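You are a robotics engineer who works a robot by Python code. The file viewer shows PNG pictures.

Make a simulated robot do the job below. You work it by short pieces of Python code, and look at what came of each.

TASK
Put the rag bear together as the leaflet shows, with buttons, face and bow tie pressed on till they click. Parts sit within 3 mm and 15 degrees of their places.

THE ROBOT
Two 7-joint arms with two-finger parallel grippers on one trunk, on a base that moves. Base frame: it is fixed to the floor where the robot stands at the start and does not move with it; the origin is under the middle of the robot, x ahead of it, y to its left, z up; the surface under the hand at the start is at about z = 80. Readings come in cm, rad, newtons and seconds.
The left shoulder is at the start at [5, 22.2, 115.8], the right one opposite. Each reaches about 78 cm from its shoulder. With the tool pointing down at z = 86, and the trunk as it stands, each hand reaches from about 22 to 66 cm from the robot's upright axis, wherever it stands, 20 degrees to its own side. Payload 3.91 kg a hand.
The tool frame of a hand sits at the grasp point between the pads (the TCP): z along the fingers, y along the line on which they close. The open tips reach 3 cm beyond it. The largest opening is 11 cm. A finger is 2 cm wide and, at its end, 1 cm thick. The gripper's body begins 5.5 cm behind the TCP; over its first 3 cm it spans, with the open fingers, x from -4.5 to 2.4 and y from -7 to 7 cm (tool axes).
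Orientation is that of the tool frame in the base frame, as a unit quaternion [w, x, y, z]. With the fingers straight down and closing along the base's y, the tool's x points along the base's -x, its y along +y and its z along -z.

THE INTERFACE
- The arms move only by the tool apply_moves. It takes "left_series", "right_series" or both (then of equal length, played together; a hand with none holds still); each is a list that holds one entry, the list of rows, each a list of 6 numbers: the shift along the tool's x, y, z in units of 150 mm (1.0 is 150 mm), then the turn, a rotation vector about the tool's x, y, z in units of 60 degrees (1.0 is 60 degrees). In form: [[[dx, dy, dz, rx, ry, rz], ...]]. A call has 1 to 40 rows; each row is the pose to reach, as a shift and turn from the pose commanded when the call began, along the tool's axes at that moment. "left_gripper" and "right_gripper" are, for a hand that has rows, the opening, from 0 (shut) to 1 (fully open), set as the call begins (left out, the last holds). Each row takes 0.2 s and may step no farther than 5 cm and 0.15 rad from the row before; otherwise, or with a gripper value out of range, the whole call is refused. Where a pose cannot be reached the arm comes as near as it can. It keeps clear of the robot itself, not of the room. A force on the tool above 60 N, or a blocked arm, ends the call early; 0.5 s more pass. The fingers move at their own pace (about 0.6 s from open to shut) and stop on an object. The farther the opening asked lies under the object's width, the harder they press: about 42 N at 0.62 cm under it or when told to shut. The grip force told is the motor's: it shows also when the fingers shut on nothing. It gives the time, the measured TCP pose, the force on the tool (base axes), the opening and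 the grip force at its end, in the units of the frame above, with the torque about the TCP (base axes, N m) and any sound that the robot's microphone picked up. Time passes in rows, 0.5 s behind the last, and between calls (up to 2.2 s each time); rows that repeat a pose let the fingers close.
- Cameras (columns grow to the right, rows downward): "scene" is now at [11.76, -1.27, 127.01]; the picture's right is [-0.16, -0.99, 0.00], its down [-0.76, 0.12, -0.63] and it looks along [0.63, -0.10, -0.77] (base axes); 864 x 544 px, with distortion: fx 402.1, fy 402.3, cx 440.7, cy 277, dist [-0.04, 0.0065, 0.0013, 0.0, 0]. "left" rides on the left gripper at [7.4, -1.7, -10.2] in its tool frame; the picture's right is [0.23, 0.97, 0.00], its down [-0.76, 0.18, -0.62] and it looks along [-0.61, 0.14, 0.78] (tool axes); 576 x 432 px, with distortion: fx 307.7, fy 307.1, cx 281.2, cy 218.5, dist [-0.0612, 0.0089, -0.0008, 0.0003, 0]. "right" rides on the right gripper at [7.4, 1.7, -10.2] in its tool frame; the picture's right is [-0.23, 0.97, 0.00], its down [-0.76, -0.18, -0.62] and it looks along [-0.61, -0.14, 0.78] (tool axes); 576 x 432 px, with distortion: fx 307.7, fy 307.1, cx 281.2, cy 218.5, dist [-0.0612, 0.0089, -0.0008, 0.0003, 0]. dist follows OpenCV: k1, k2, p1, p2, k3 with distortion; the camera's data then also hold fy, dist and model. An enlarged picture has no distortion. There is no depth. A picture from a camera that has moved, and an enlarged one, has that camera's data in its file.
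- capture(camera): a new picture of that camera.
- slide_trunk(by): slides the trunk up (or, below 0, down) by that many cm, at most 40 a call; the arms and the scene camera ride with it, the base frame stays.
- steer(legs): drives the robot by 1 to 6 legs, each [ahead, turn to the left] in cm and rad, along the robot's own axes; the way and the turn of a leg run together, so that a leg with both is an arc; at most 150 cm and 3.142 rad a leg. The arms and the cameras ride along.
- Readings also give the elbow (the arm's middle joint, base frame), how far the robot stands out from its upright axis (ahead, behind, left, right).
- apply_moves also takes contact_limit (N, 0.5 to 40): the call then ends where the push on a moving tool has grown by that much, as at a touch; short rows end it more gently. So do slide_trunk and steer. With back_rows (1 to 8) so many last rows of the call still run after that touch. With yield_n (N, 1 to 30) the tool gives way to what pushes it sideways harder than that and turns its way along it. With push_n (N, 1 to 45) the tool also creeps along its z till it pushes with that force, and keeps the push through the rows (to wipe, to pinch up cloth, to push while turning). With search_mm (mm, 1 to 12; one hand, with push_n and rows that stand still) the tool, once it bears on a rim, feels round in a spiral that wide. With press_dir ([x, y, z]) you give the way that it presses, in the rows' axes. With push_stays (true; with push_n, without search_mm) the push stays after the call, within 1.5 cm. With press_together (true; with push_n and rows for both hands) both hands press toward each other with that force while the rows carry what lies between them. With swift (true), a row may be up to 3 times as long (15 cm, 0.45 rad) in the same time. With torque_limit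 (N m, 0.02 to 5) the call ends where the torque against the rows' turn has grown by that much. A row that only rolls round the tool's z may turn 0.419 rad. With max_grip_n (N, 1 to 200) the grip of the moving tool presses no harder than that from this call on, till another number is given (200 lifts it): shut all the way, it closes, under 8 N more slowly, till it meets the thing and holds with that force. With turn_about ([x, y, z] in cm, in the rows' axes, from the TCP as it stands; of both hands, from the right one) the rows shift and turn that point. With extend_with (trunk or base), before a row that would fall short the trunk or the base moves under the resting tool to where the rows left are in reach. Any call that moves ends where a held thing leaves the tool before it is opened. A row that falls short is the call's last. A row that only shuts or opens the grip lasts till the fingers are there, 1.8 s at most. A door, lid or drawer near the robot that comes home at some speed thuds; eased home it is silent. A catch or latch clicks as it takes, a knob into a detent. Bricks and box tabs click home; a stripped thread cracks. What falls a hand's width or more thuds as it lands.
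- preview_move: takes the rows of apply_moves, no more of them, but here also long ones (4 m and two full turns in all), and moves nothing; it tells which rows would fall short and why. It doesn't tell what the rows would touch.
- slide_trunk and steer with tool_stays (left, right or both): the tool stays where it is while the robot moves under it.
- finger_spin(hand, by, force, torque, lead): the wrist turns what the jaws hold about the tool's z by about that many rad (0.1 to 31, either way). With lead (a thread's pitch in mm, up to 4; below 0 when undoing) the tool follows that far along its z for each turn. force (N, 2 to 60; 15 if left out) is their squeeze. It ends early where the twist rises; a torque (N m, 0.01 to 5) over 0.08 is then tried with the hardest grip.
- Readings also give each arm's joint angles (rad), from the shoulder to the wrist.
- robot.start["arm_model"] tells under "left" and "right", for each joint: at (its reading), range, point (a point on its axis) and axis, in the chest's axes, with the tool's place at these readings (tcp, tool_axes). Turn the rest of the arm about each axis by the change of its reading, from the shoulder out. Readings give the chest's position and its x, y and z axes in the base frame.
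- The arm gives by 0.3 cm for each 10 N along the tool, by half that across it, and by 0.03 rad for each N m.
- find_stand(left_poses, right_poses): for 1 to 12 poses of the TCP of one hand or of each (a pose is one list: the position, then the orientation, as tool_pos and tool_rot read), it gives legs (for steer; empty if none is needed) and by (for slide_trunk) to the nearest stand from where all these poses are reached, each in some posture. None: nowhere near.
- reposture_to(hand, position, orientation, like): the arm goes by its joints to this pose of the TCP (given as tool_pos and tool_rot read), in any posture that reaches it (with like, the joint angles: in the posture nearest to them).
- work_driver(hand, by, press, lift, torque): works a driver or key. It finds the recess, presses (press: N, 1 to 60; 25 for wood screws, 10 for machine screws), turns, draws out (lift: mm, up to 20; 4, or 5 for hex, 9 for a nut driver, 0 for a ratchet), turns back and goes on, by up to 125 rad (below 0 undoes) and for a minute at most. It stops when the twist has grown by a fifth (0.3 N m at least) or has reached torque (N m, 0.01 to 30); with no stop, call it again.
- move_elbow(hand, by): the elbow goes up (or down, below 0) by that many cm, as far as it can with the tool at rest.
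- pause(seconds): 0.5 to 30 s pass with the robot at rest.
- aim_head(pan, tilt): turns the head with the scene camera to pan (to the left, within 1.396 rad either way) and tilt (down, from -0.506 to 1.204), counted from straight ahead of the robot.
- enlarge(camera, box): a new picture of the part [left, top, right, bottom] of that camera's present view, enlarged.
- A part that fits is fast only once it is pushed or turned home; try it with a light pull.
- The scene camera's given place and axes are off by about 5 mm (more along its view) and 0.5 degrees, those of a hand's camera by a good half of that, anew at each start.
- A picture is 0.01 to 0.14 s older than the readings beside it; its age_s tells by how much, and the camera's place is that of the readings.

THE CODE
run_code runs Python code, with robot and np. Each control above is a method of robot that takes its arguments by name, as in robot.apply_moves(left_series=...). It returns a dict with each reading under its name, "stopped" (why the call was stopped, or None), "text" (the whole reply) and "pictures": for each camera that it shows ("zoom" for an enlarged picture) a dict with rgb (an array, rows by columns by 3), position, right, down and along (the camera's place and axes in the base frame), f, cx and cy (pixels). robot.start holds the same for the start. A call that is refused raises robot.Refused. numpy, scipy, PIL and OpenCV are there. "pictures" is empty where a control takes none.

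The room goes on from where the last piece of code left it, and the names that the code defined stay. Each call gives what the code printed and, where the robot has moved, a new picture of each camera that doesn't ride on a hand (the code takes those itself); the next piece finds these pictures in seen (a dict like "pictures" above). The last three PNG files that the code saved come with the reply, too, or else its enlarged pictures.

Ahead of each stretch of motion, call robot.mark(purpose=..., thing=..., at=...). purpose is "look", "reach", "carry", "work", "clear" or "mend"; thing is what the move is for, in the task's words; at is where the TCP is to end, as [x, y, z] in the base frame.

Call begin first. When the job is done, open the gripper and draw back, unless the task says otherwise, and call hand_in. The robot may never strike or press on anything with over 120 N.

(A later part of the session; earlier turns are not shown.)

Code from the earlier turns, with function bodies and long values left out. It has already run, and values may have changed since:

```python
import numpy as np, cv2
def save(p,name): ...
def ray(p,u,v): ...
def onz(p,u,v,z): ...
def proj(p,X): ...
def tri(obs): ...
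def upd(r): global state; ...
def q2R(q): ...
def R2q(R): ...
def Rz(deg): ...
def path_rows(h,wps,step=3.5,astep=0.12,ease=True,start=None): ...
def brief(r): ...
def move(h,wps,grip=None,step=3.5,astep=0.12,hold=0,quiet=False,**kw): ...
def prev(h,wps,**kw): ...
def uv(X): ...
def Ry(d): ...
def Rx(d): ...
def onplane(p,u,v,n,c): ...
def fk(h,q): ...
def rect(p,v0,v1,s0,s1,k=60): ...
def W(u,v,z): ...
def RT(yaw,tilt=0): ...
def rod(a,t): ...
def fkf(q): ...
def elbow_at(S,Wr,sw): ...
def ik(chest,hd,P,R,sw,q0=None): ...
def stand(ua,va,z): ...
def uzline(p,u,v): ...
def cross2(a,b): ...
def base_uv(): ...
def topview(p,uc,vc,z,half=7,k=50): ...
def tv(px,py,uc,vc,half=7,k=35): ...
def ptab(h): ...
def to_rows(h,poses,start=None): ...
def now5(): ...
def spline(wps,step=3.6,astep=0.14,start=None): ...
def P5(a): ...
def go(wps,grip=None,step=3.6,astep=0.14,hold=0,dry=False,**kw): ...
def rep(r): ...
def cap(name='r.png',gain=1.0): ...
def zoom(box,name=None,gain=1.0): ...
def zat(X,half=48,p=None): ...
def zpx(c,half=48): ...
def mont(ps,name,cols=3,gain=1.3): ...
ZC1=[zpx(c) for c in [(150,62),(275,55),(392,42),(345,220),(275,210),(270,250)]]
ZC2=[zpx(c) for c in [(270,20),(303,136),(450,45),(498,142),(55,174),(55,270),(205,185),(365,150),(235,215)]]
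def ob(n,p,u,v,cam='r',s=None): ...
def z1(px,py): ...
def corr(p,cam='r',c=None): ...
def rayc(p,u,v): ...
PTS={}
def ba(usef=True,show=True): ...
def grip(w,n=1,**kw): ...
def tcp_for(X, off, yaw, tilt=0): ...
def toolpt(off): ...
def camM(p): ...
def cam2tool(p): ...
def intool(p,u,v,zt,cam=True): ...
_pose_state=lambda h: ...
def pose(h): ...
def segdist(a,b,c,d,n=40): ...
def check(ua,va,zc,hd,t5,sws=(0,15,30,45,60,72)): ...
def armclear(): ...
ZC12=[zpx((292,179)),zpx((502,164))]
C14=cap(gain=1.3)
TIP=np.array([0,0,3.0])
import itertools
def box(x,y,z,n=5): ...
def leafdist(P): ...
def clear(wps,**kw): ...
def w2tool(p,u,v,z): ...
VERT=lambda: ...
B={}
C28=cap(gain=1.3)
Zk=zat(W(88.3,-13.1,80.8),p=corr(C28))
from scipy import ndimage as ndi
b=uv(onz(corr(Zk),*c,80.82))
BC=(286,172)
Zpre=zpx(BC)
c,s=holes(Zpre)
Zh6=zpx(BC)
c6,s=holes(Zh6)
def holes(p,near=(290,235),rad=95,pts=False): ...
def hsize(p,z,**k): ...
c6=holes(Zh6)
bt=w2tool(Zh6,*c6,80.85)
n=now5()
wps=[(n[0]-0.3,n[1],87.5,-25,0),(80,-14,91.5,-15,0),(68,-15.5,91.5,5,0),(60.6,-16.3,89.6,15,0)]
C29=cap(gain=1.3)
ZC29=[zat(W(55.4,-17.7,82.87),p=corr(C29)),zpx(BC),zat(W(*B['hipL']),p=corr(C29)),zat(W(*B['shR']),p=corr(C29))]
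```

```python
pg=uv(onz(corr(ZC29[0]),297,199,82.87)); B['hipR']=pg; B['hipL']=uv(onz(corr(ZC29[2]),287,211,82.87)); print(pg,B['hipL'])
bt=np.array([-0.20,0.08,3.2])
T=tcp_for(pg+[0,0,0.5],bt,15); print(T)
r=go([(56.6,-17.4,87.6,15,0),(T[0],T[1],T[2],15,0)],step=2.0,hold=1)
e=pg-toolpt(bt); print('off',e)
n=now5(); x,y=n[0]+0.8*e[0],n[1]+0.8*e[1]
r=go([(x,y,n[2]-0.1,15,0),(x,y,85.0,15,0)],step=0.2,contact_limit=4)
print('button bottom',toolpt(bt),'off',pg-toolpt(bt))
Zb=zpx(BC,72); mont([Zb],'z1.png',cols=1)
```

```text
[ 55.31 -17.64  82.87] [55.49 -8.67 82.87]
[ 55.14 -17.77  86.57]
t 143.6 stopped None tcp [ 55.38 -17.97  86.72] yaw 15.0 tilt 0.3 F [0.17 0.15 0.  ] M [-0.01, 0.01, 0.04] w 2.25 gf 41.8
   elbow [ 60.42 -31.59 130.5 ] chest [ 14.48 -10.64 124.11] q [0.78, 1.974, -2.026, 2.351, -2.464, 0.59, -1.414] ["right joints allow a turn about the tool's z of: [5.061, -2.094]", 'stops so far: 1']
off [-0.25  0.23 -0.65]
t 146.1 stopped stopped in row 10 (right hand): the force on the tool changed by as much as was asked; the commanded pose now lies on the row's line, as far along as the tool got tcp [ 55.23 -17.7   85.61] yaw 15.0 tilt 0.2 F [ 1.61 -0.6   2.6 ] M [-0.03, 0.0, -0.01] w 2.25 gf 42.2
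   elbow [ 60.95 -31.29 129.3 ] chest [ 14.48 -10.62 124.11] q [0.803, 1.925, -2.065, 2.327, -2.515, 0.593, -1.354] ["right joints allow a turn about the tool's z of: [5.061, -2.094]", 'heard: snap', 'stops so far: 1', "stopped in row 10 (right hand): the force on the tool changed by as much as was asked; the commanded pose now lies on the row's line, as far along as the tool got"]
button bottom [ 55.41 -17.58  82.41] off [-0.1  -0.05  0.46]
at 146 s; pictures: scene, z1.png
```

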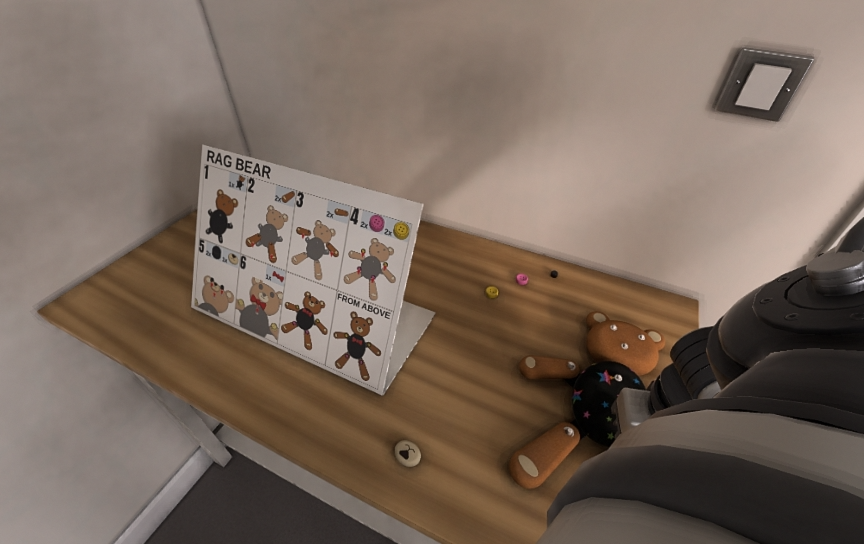

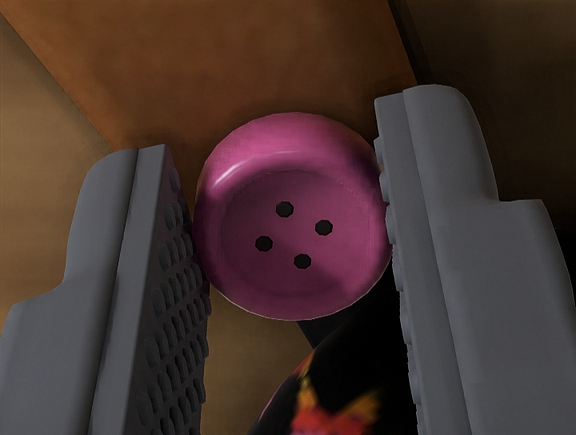

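```python
robot.mark(purpose='work',thing='pink button',at=list(W(55.2,-17.7,85.5)))
r=upd(robot.apply_moves(right_series=[[[0,0,0,0,0,0]]*4],push_n=14)); rep(r)
print('button bottom',toolpt(bt)); Zb=zpx(BC); print(holes(Zb),c6)
```

```text
t 147.0 stopped None tcp [ 55.22 -17.59  85.62] yaw 15.0 tilt 0.3 F [ 3.22 -0.79 14.  ] M [-0.03, -0.03, 0.01] w 2.25 gf 41.6
   elbow [ 61.03 -31.   129.38] chest [ 14.42 -10.62 124.12] q [0.806, 1.923, -2.07, 2.327, -2.525, 0.595, -1.344] ["right joints allow a turn about the tool's z of: [5.061, -2.094]", 'stops so far: 1']
button bottom [ 55.41 -17.47  82.43]
[296.21 243.12] [296.04 242.74]
at 147 s; pictures: scene, 309_zoom.png
```

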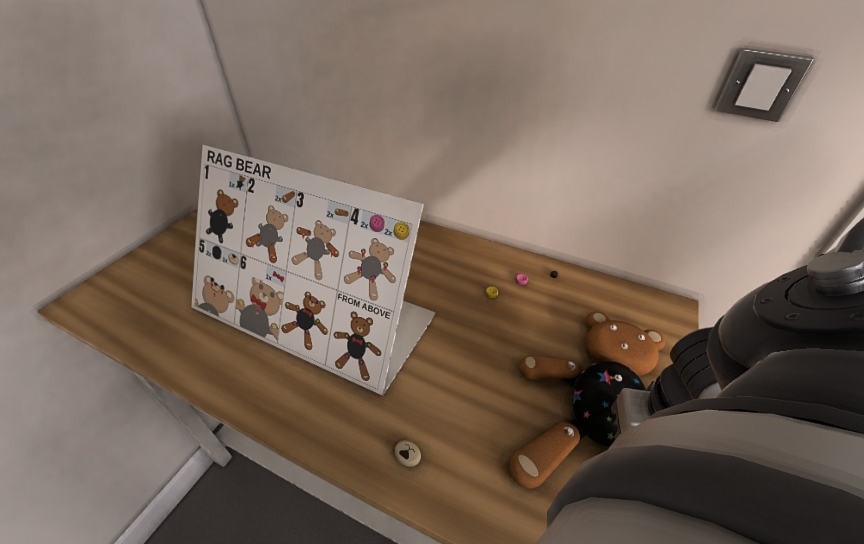

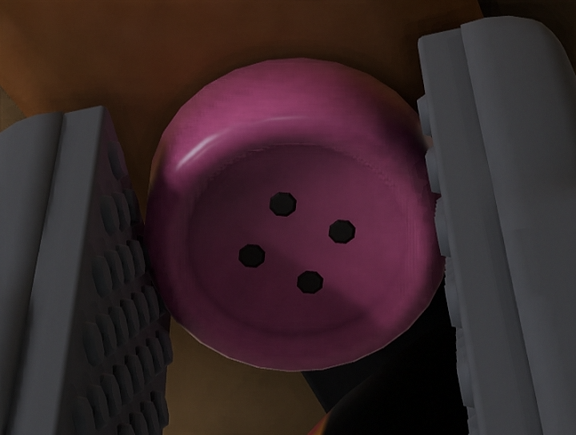

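```python
robot.mark(purpose='clear',thing='pink button',at=list(W(55.3,-17.6,89)))
r=grip(3.6); Zrel=zpx(BC,72)
pk1=uv(onz(corr(ZC1[2]),447.5,299,80.8)); print(pk1,uv(onz(corr(C14),905/2,130/2,80.8)))
n=now5()
robot.mark(purpose='reach',thing='second pink button',at=list(W(pk1[0],pk1[1],83.35)))
wps=[(n[0],n[1],88.5,15,0),(62,-12,92,5,0),(80,4,91,-22,0),(pk1[0],pk1[1],87,-28,0)]
clear(wps); go(wps+[(pk1[0],pk1[1],83.3,-28,0)],dry=True)
r=go(wps,hold=1); C30=cap(gain=1.3)
Zk=zat(W(*pk1),p=corr(C30)); Zs3=robot.enlarge(camera='scene',box=[540,320,700,450])['pictures']['zoom']; mont([Zrel,Zk],'z1.png',cols=2)
c=holes(Zk,near=(288,217)); b=uv(onz(corr(Zk),*c,80.82)); print(c,b)
```

```text
t 148.6 stopped None tcp [ 55.3  -17.46  85.89] yaw 15.1 tilt 0.3 F [-0.04 -0.22 -0.9 ] M [-0.02, 0.03, 0.01] w 3.59 gf 0.0
   elbow [ 60.74 -31.21 129.51] chest [ 14.47 -10.63 124.11] q [0.799, 1.932, -2.056, 2.332, -2.512, 0.599, -1.358] ["right joints allow a turn about the tool's z of: [5.061, -2.094]", 'stops so far: 1']
[84.84  6.87 80.8 ] [84.74  7.21 80.8 ]
clearance leaflet 9.0 wall 5.9
15 every row is in reach
t 152.6 stopped None tcp [84.77  6.55 86.26] yaw -28.0 tilt 0.3 F [ 0.33  0.3  -0.3 ] M [-0.01, 0.01, -0.01] w 3.59 gf 0.0
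   elbow [ 65.64 -12.06 115.7 ] chest [ 14.43 -10.75 124.25] q [0.93, 1.108, -1.236, 0.801, -1.592, 1.21, -1.812] ["right joints allow a turn about the tool's z of: [4.712, -1.047]", 'stops so far: 1']
[307.   201.67] [84.8   7.1  80.82]
at 153 s; pictures: scene, r.png, z1.png
```

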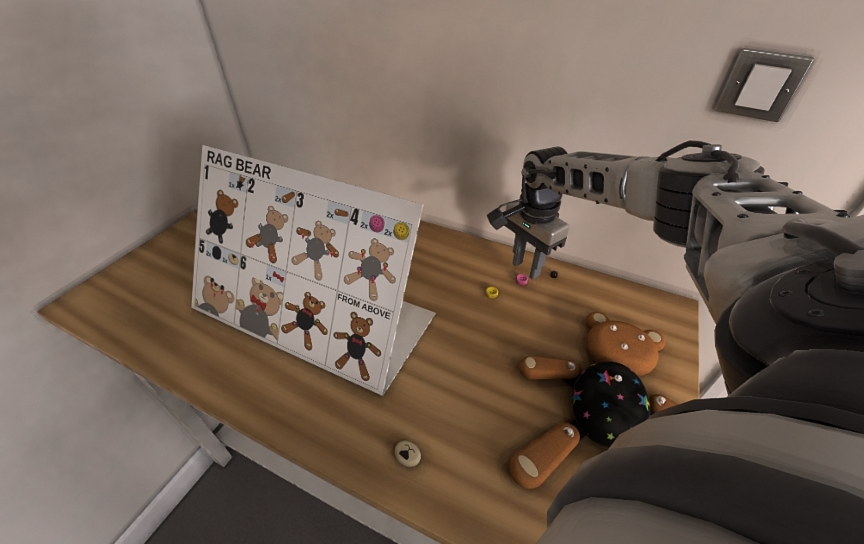

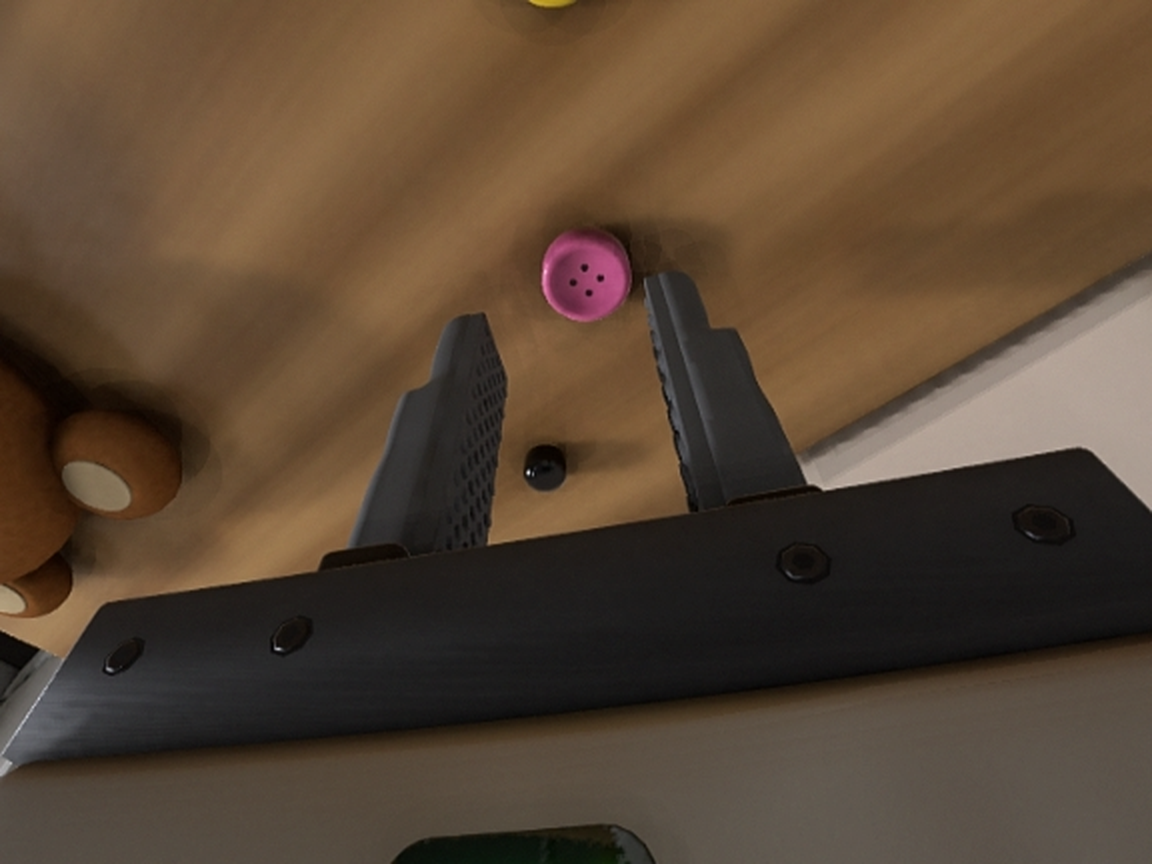

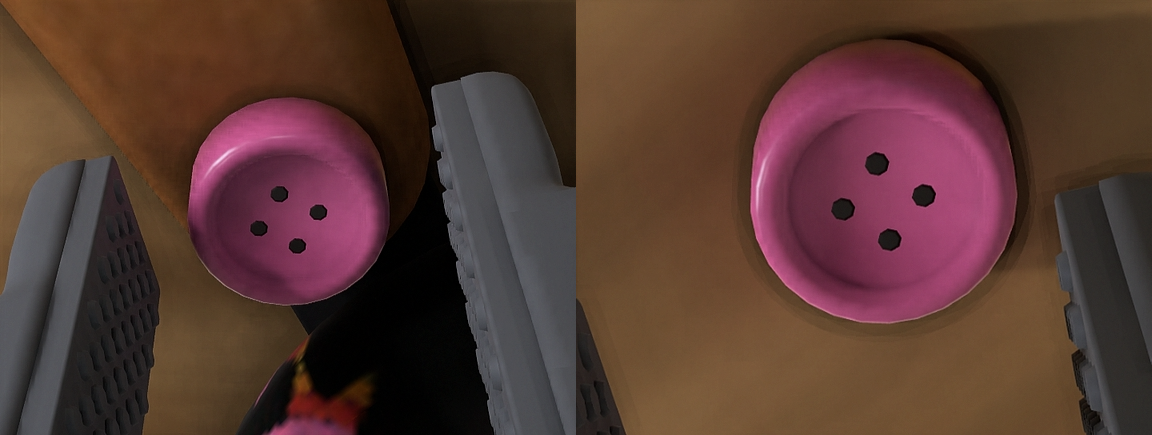

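```python
Zeye=zpx((272,234))
def pick_button(b,yaw,tilt=0,z=80.35):
    T=tcp_for([b[0],b[1],z],TIP,yaw,tilt)
    r=go([(T[0],T[1],T[2]+1.6,yaw,tilt),(T[0],T[1],T[2],yaw,tilt)],step=0.6,contact_limit=4)
    if r['stopped']: return None
    r=grip(0); Z=zpx(BC); c=holes(Z,near=(292,235),rad=100); h=w2tool(Z,*c,80.82); print('holes in hand',c,h,'size',hsize(Z,80.82,near=(292,235),rad=100))
    return Z,w2tool(Z,*c,80.82)+pose('right')[1].inv().apply([0,0,-0.65])
Zh7,bt=pick_button(b,-28); print(bt)
robot.mark(purpose='carry',thing='second pink button',at=list(W(55.5,-8.7,85.6)))
n=now5(); pg=B['hipL']
wps=[(n[0]-0.3,n[1]-0.1,87.5,-28,0),(76,0,91,-29,0),(65,-9.5,91,-30,0),(pg[0]+4.7,pg[1]-2.7,89.6,-30,0)]
go(wps,dry=True)
r=go(wps,hold=1); C31=cap(gain=1.3)
ZC31=[zat(W(*pg),p=corr(C31)),zpx(BC),zat(W(*B['hipR']),p=corr(C31)),zat(W(*B['shL']),p=corr(C31))]; mont(ZC31,'z1.png',cols=2); print(holes(ZC31[1]))
```

```text
t 154.4 stopped None tcp [84.77  7.29 83.27] yaw -27.9 tilt 0.2 F [ 0.33 -0.84 -0.3 ] M [0.0, -0.01, 0.0] w 3.59 gf 0.0
   elbow [ 64.82  -9.89 113.99] chest [ 14.43 -10.75 124.25] q [0.904, 1.012, -1.234, 0.661, -1.587, 1.152, -1.868] ["right joints allow a turn about the tool's z of: [4.887, -1.047]", 'stops so far: 1']
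t 155.0 stopped None tcp [84.77  7.3  83.32] yaw -27.9 tilt 0.2 F [0.93 0.77 0.7 ] M [0.02, -0.02, -0.01] w 2.27 gf 41.8
   elbow [ 64.63  -9.93 113.97] chest [ 14.43 -10.74 124.25] q [0.904, 1.014, -1.234, 0.665, -1.587, 1.154, -1.866] ["right joints allow a turn about the tool's z of: [4.887, -1.047]", 'stops so far: 1']
holes in hand [294.54 241.67] [-0.16  0.07  2.5 ] size 0.3685356591567739
[-0.16  0.07  3.15]
12 every row is in reach
t 158.1 stopped None tcp [ 60.13 -11.39  89.6 ] yaw -30.1 tilt 0.1 F [-0.43  0.82  0.8 ] M [0.01, -0.02, -0.01] w 2.27 gf 42.6
   elbow [ 61.28 -29.37 130.8 ] chest [ 14.39 -10.75 123.9 ] q [0.682, 1.932, -1.611, 2.283, -2.012, 0.724, -0.878] ["right joints allow a turn about the tool's z of: [4.014, -2.269]", 'stops so far: 1']
[294.73 242.26]
at 158 s; pictures: scene, r.png, z1.png
```

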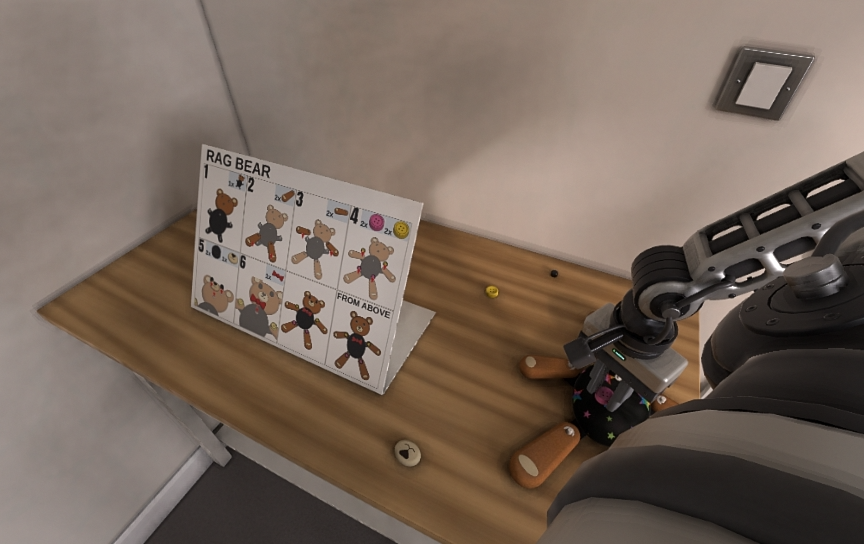

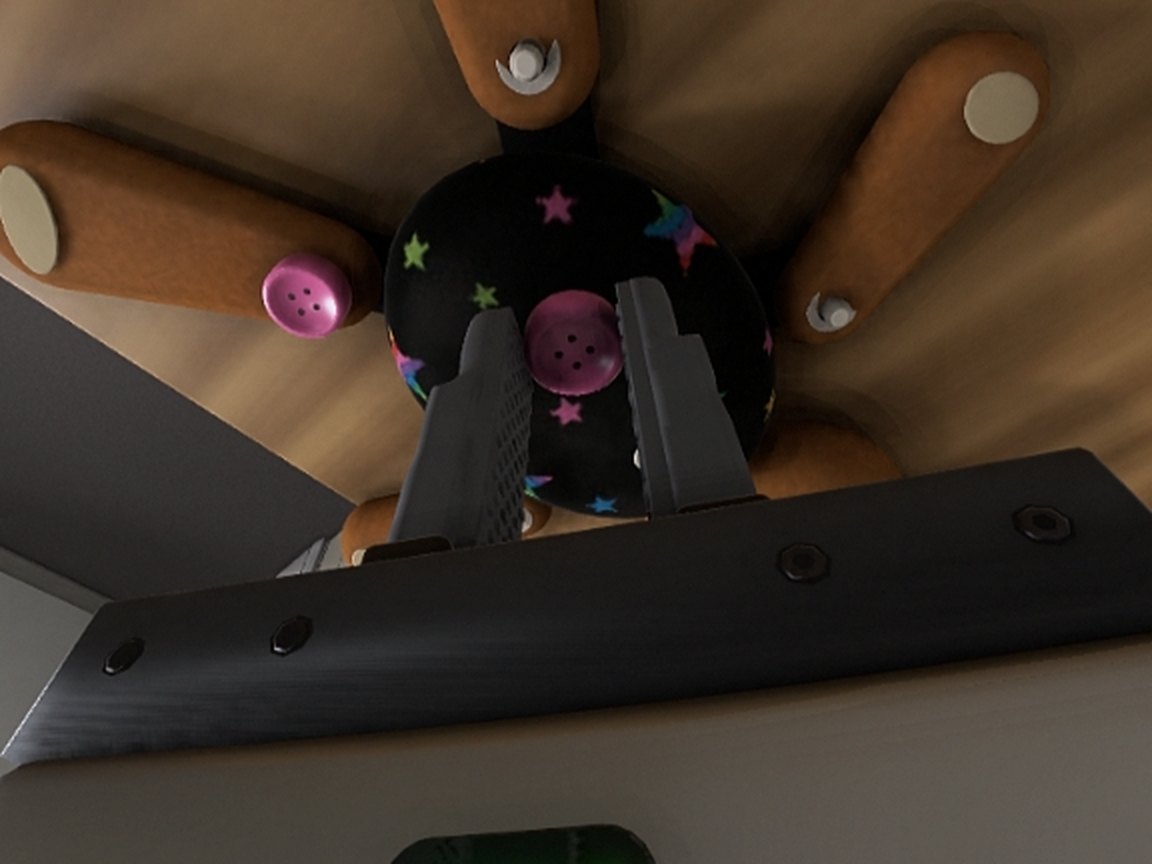

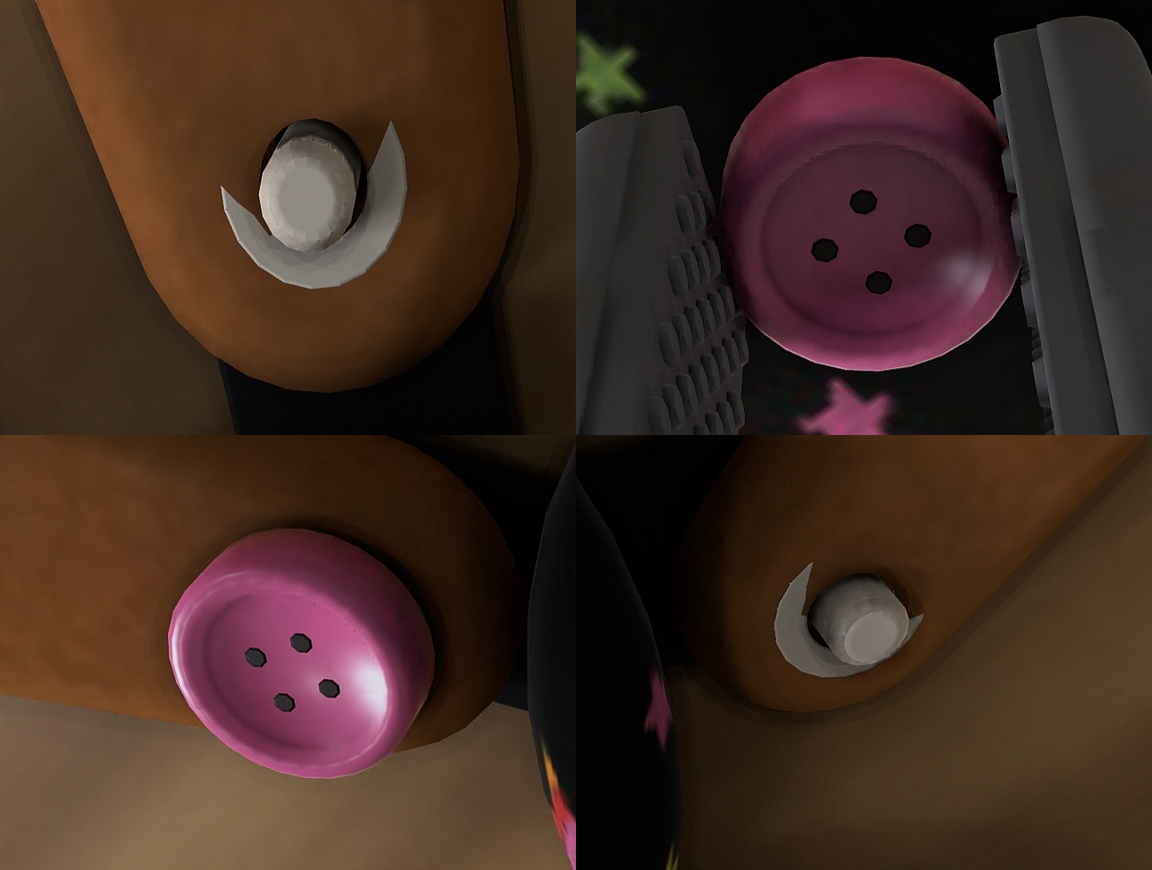

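```python
def heard(r): return [l for l in r['text'].split('\n') if l.startswith('heard')]
def place(pg,bt,yaw,tilt=0,depth=1.0,lim=8,via=True):
    T=tcp_for(pg+[0,0,0.55],bt,yaw,tilt); n=now5()
    wps=[(T[0]+0.22*(n[0]-T[0]),T[1]+0.22*(n[1]-T[1]),T[2]+0.4*(n[2]-T[2]),yaw,tilt)] if via else []
    r=go(wps+[(T[0],T[1],T[2],yaw,tilt)],step=1.8,hold=1)
    e=pg-toolpt(bt); print('off',e)
    n=now5(); x,y=n[0]+0.75*e[0],n[1]+0.75*e[1]
    r=go([(x,y,n[2]-0.1,yaw,tilt),(x,y,n[2]+e[2]-depth,yaw,tilt)],step=0.2,contact_limit=lim)
    print('part bottom',toolpt(bt),'off / sunk',pg-toolpt(bt),heard(r)); return r
pg=uv(onz(corr(ZC31[0]),305,197,82.87)); B['hipL']=pg; B['shL']=uv(onz(corr(ZC31[3]),872-576,638-435,82.87)); print(pg,B['shL'])
r=place(pg,bt,-30)
Zb=zpx(BC,72); mont([Zb],'z1.png',cols=1)
```

```text
[55.56 -8.57 82.87] [66.81 -6.29 82.87]
t 159.5 stopped None tcp [55.24 -8.57 86.57] yaw -30.0 tilt 0.1 F [-0.32  0.43  0.2 ] M [0.01, 0.02, -0.01] w 2.27 gf 41.9
   elbow [ 63.79 -26.71 126.27] chest [ 14.39 -10.75 123.9 ] q [0.677, 1.735, -1.66, 2.34, -2.283, 0.824, -0.536] ["right joints allow a turn about the tool's z of: [3.665, -2.443]", 'stops so far: 1']
off [ 0.13  0.02 -0.56]
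t 162.1 stopped stopped in row 10 (right hand): the force on the tool changed by as much as was asked; the commanded pose now lies on the row's line, as far along as the tool got tcp [55.53 -8.52 85.55] yaw -30.1 tilt 0.1 F [0.2  1.19 2.3 ] M [0.01, 0.02, -0.01] w 2.27 gf 42.2
   elbow [ 64.23 -26.63 125.48] chest [ 14.38 -10.73 123.89] q [0.665, 1.707, -1.67, 2.307, -2.306, 0.806, -0.522] ["right joints allow a turn about the tool's z of: [3.491, -2.443]", 'heard: snap', 'stops so far: 1', "stopped in row 10 (right hand): the force on the tool changed by as much as was asked; the commanded pose now lies on the row's line, as far along as the tool got"]
part bottom [55.71 -8.54 82.4 ] off / sunk [-0.16 -0.02  0.47] ['heard: snap']
at 162 s; pictures: scene, z1.png
```

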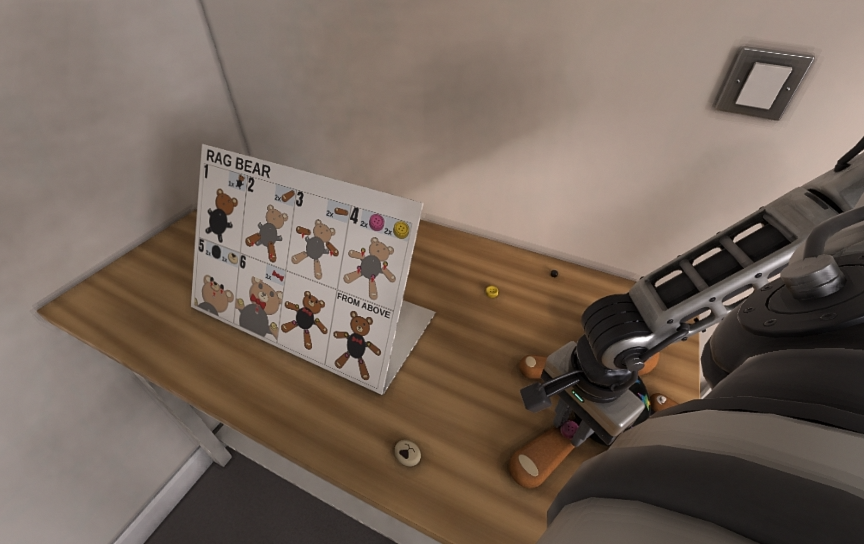

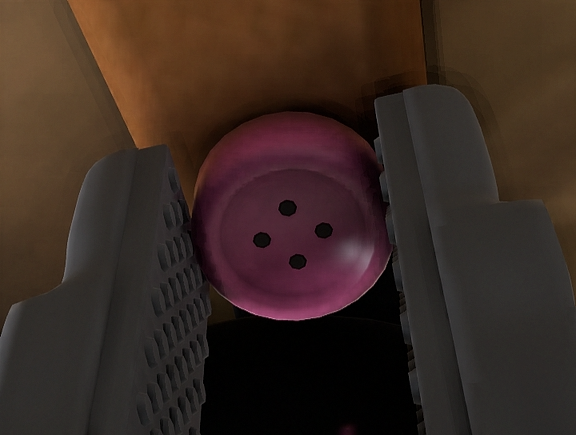

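```python
robot.mark(purpose='clear',thing='second pink button',at=list(W(55.6,-8.5,89)))
r=grip(3.6)
y1=PTS['yel1']; n=now5()
robot.mark(purpose='reach',thing='yellow button',at=list(W(y1[0],y1[1],83.35)))
wps=[(n[0],n[1],88.5,-30,0),(63,-4,92,-45,0),(75,7.5,91,-80,0),(y1[0],y1[1],87,-92,0)]
clear(wps); go(wps+[(y1[0],y1[1],83.3,-92,0)],dry=True)
r=go(wps,hold=1); armclear(); C32=cap(gain=1.3)
Zk=zat(W(*y1),p=corr(C32)); mont([Zk],'z1.png',cols=1)
c=holes(Zk,near=(288,217)); b=uv(onz(corr(Zk),*c,80.82)); print(c,b)
```

```text
t 163.2 stopped None tcp [55.31 -8.6  85.7 ] yaw -30.1 tilt 0.2 F [-0.27  0.24  0.5 ] M [0.01, 0.01, 0.0] w 3.58 gf 0.0
   elbow [ 64.23 -26.63 125.48] chest [ 14.39 -10.75 123.9 ] q [0.663, 1.709, -1.672, 2.307, -2.307, 0.803, -0.522] ["right joints allow a turn about the tool's z of: [3.491, -2.443]", 'stops so far: 1']
clearance leaflet 5.1 wall 11.6
13 every row is in reach
t 166.2 stopped None tcp [78.6  11.11 86.72] yaw -91.9 tilt 0.2 F [0.2  1.19 0.5 ] M [-0.03, 0.0, 0.0] w 3.58 gf 0.1
   elbow [ 65.56 -12.55 115.89] chest [ 14.51 -10.8  124.04] q [0.944, 1.119, -1.269, 1.084, -1.682, 1.215, -0.398] ["right joints allow a turn about the tool's z of: [3.316, -2.618]", 'stops so far: 1']
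   clear to leaflet top: fore 15.7 upper 32.6 hand 15.7
[291.93 215.23] [78.69 11.18 80.82]
at 166 s; pictures: scene, r.png, z1.png
```

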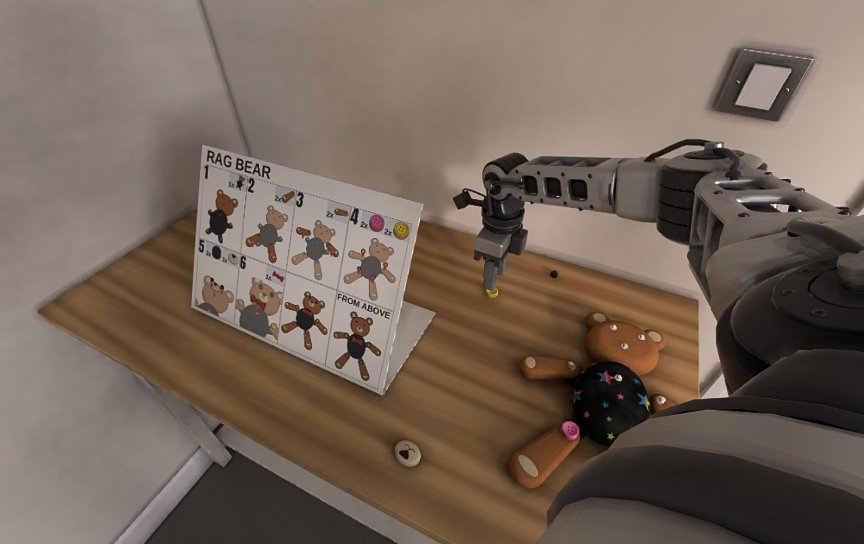

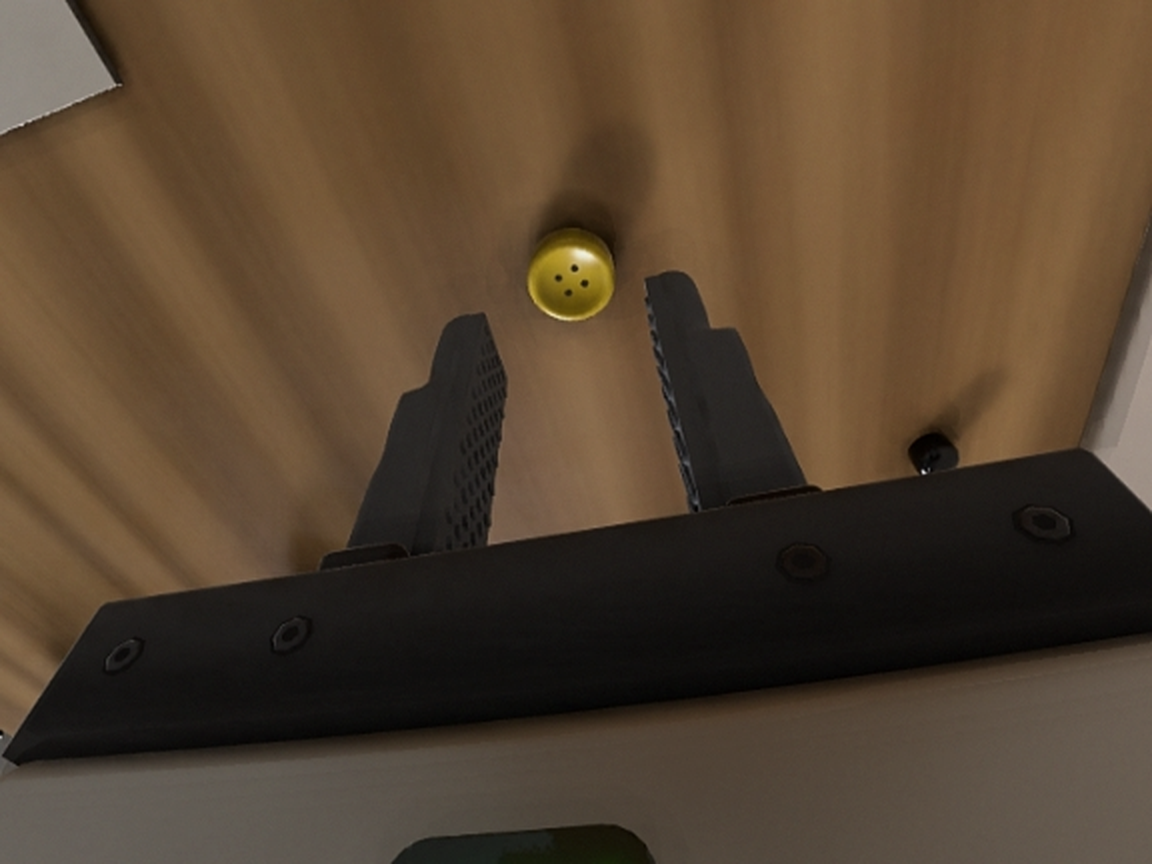

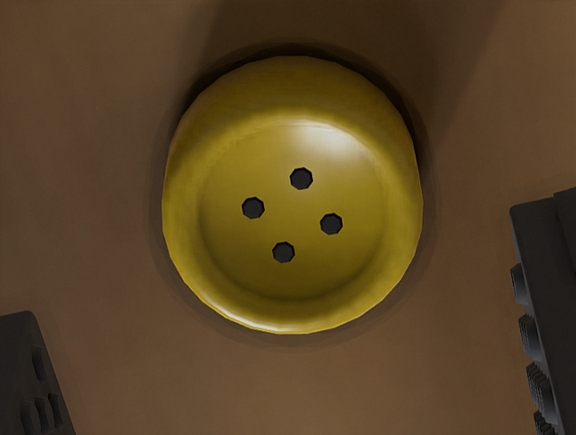

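```python
Zh8,bt=pick_button(b,-92); print(bt)
pg=np.array([66.72,-20.3,82.87])
robot.mark(purpose='carry',thing='yellow button',at=list(W(66.7,-20.3,85.6)))
n=now5()
wps=[(n[0]-0.2,n[1]-0.3,87.5,-92,0),(73,-2,91.5,-98,0),(68,-16,91.5,-106,0),(pg[0]-0.3,pg[1]-0.9,89.6,-108,0)]
go(wps,dry=True)
r=go(wps,hold=1); C33=cap(gain=1.3)
ZC33=[zat(W(*pg),p=corr(C33)),zpx(BC)]; mont(ZC33,'z1.png',cols=2); print(holes(ZC33[1]))
```

```text
t 168.1 stopped None tcp [78.81 11.34 83.24] yaw -91.9 tilt 0.2 F [ 0.52 -0.38 -0.2 ] M [0.0, 0.0, 0.01] w 3.58 gf 0.1
   elbow [ 65.1  -10.87 114.25] chest [ 14.52 -10.79 124.04] q [0.902, 1.044, -1.274, 0.963, -1.676, 1.15, -0.45] ["right joints allow a turn about the tool's z of: [3.316, -2.443]", 'stops so far: 1']
t 168.7 stopped None tcp [78.8  11.33 83.23] yaw -91.9 tilt 0.2 F [-0.21 -0.78  0.  ] M [0.04, -0.02, 0.0] w 2.23 gf 41.7
   elbow [ 65.1  -10.87 114.25] chest [ 14.52 -10.8  124.04] q [0.902, 1.044, -1.274, 0.963, -1.676, 1.15, -0.45] ["right joints allow a turn about the tool's z of: [3.316, -2.443]", 'stops so far: 1']
holes in hand [292.02 232.45] [-0.03  0.08  2.41] size 0.36734993004993216
[-0.03  0.08  3.06]
13 every row is in reach
t 171.8 stopped None tcp [ 66.14 -21.23  89.49] yaw -107.9 tilt 0.2 F [ 0.08 -0.29 -0.2 ] M [0.01, 0.01, -0.01] w 2.23 gf 42.0
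   elbow [ 58.18 -32.74 133.86] chest [ 14.52 -10.71 124.08] q [0.717, 2.11, -1.815, 2.049, -1.604, 0.501, -0.168] ["right joints allow a turn about the tool's z of: [3.142, -2.793]", 'stops so far: 1']
[291.94 231.99]
at 172 s; pictures: scene, r.png, z1.png
```

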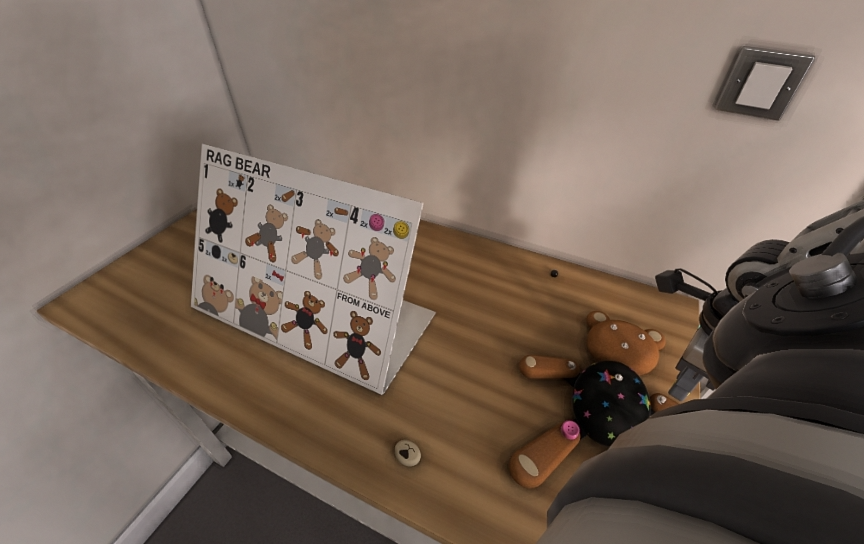

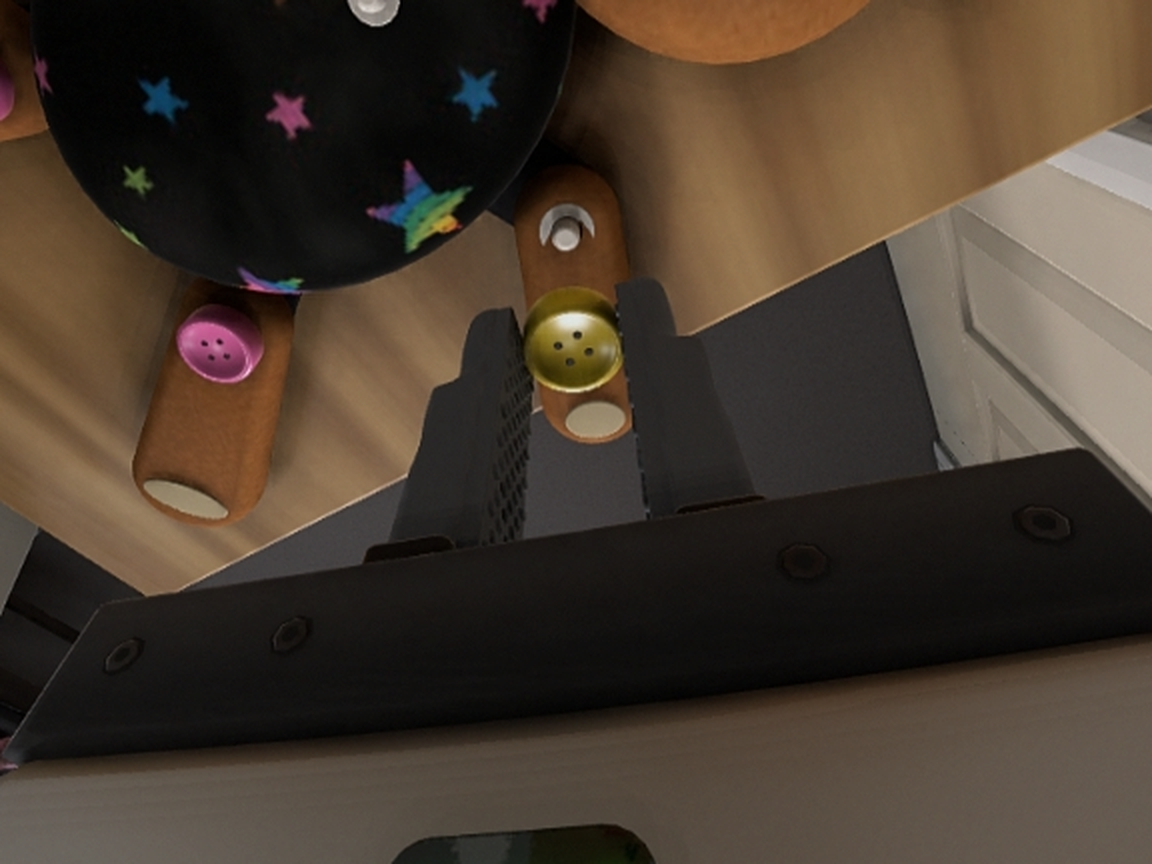

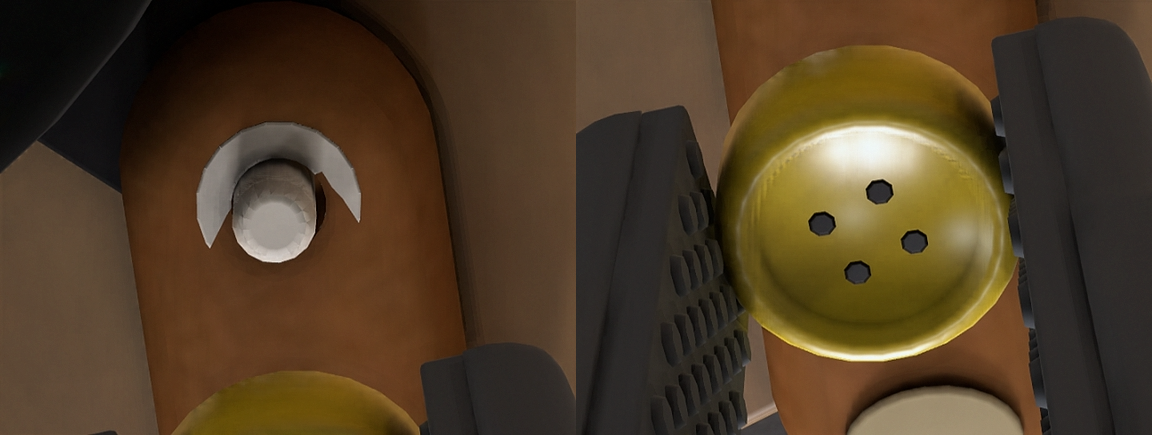

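```python
pg=uv(onz(corr(ZC33[0]),272,226,82.87)); B['shR']=pg; print(pg)
r=place(pg,bt,-108,via=False)
Zb=zpx(BC,72); mont([Zb],'z1.png',cols=1)
```

```text
[ 66.56 -20.26  82.87]
t 172.6 stopped None tcp [ 66.68 -20.19  86.57] yaw -108.2 tilt 0.1 F [-0.43 -0.32 -0.7 ] M [0.04, -0.03, 0.04] w 2.23 gf 42.2
   elbow [ 60.09 -31.26 131.58] chest [ 14.53 -10.71 124.08] q [0.709, 1.993, -1.84, 1.979, -1.681, 0.464, -0.058] ["right joints allow a turn about the tool's z of: [3.142, -2.967]", 'stops so far: 1']
off [-0.18 -0.01 -0.64]
t 175.2 stopped stopped in row 10 (right hand): the force on the tool changed by as much as was asked; the commanded pose now lies on the row's line, as far along as the tool got tcp [ 66.58 -20.28  85.55] yaw -108.2 tilt 0.2 F [-0.22  0.04  1.1 ] M [-0.02, 0.0, 0.02] w 2.23 gf 41.9
   elbow [ 60.92 -30.48 130.78] chest [ 14.5  -10.71 124.07] q [0.702, 1.957, -1.861, 1.958, -1.714, 0.435, -0.021] ["right joints allow a turn about the tool's z of: [3.142, -2.967]", 'heard: snap', 'stops so far: 1', "stopped in row 10 (right hand): the force on the tool changed by as much as was asked; the commanded pose now lies on the row's line, as far along as the tool got"]
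part bottom [ 66.65 -20.35  82.49] off / sunk [-0.08  0.09  0.38] ['heard: snap']
at 175 s; pictures: scene, z1.png
```

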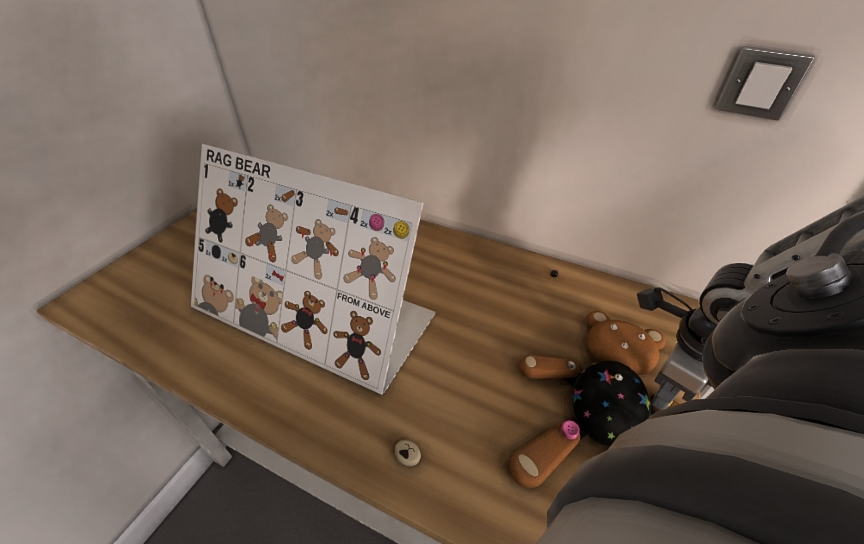

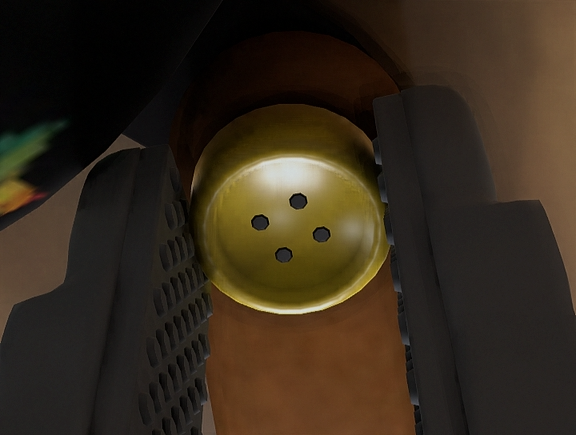

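```python
robot.mark(purpose='clear',thing='yellow button',at=list(W(64,-12.6,116)))
r=grip(3.6); n=now5()
wps=[(n[0],n[1],90,-108,0),(65.5,-16,104,-95,0),(64,-12.6,116,-80,0)]
go(wps,dry=True); r=go(wps,step=4); C34=cap(gain=1.3)
for va in (22,28):
  for tl in (0,10):
    print('yel2',va,tl); check(14.2,va,124,90,(*tcp_for([87.7,42.1,80.35],TIP,-20,tl),-20,tl),sws=(40,60))
for va in (14,20,26):
    print('eye2',va); check(14.2,va,124,90,(77.8,38.8,83.3,-90,0),sws=(40,60))
    print('tie',va); check(14.2,va,124,90,(77.3,32,83.3,-180,0),sws=(40,60))
```

```text
t 175.8 stopped None tcp [ 66.45 -20.3   85.52] yaw -108.2 tilt 0.2 F [-0.04 -0.63  0.3 ] M [-0.01, -0.01, 0.05] w 3.63 gf 0.1
   elbow [ 60.98 -30.54 130.66] chest [ 14.51 -10.72 124.07] q [0.702, 1.955, -1.862, 1.957, -1.717, 0.433, -0.017] ["right joints allow a turn about the tool's z of: [3.142, -2.967]", 'stops so far: 1']
10 every row is in reach
t 178.2 stopped None tcp [ 64.03 -12.78 115.88] yaw -79.8 tilt 0.2 F [-0.02 -0.32  1.  ] M [-0.02, 0.0, 0.0] w 3.63 gf 0.0
   elbow [ 50.27 -38.28 135.43] chest [ 14.41 -10.85 123.79] q [1.037, 2.395, -0.935, 2.229, -1.119, 1.525, -0.607] ["right joints allow a turn about the tool's z of: [3.665, -2.443]", 'stops so far: 1']
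yel2 22 0
40 [ 0.57  1.35 -1.5   0.51 -0.79  0.99 -2.31] 0.0 elbow [ 64.99  31.75 116.87] fore 8.6 upper 10.3
60 [ 0.24  1.31 -0.84  0.51 -1.16  1.07 -2.25] 0.0 elbow [ 64.81  30.43 115.52] fore 7.6 upper 8.9
yel2 22 10
40 [ 0.69  1.47 -1.63  0.85 -1.11  0.78 -1.95] 0.0 elbow [ 65.81  30.16 119.99] fore 10.0 upper 13.4
60 [-0.18  1.39 -0.45  0.85 -1.47  0.92 -1.89] 0.0 elbow [ 65.52  27.64 117.49] fore 8.6 upper 10.9
yel2 28 0
40 [-0.34  1.44 -0.59  0.7  -0.84  0.92 -2.33] 0.0 elbow [ 65.78  32.9  118.73] fore 10.1 upper 12.2
60 [-0.54  1.33 -0.06  0.7  -1.21  1.02 -2.26] 0.0 elbow [ 65.28  30.97 116.74] fore 8.6 upper 10.1
yel2 28 10
40 [-1.15  1.47  0.2   0.98 -1.18  0.72 -1.97] 0.0 elbow [ 66.08  31.55 121.2 ] fore 10.7 upper 14.6
60 [-0.92  1.32  0.29  0.98 -1.52  0.88 -1.92] 0.0 elbow [ 65.37  28.65 118.28] fore 9.0 upper 11.7
eye2 14
40 [ 1.66  1.5  -2.57  1.18 -1.11  0.76 -0.53] 0.03 elbow [ 66.04  22.21 122.59] fore 8.8 upper 16.0
60 [-0.47  1.45 -0.19  1.19 -1.41  0.92 -0.45] 0.0 elbow [ 65.92  18.96 119.58] fore 8.0 upper 13.0
tie 14
40 [ 0.98  1.69 -1.94  1.36 -1.18  0.67  1.03] 0.0 elbow [ 66.19  17.11 124.39] fore 8.9 upper 17.8
60 [ 1.87  1.84 -2.54  1.36 -1.5   0.89  1.1 ] 0.0 elbow [ 65.4   12.92 120.4 ] fore 7.8 upper 15.0
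eye2 20
40 [ 0.92  1.67 -1.88  1.32 -1.15  0.68 -0.56] 0.0 elbow [ 66.23  23.85 124.12] fore 9.1 upper 17.5
60 [ 1.88  1.81 -2.57  1.33 -1.46  0.87 -0.48] 0.02 elbow [ 65.6   19.84 120.61] fore 8.1 upper 14.0
tie 20
40 [ 1.25  1.84 -2.23  1.43 -1.24  0.65  0.96] 0.0 elbow [ 65.5   18.44 124.89] fore 8.8 upper 18.3
60 [ 1.73  2.   -2.41  1.43 -1.54  0.88  1.02] 0.0 elbow [ 64.02  14.17 120.71] fore 7.4 upper 14.9
eye2 26
40 [ 1.25  1.82 -2.22  1.4  -1.21  0.66 -0.62] 0.0 elbow [ 65.67  25.18 124.68] fore 9.1 upper 18.1
60 [ 1.76  1.97 -2.43  1.4  -1.52  0.88 -0.56] 0.0 elbow [ 64.31  20.99 120.58] fore 7.6 upper 14.0
tie 26
40 [ 1.35  1.99 -2.33  1.46 -1.26  0.64  0.84] 0.0 elbow [ 64.16  20.08 125.07] fore 8.4 upper 18.5
60 [ 1.69  2.16 -2.36  1.46 -1.56  0.87  0.9 ] 0.0 elbow [ 62.01  16.   120.83] fore 6.7 upper 14.8
at 178 s; pictures: scene, r.png
```

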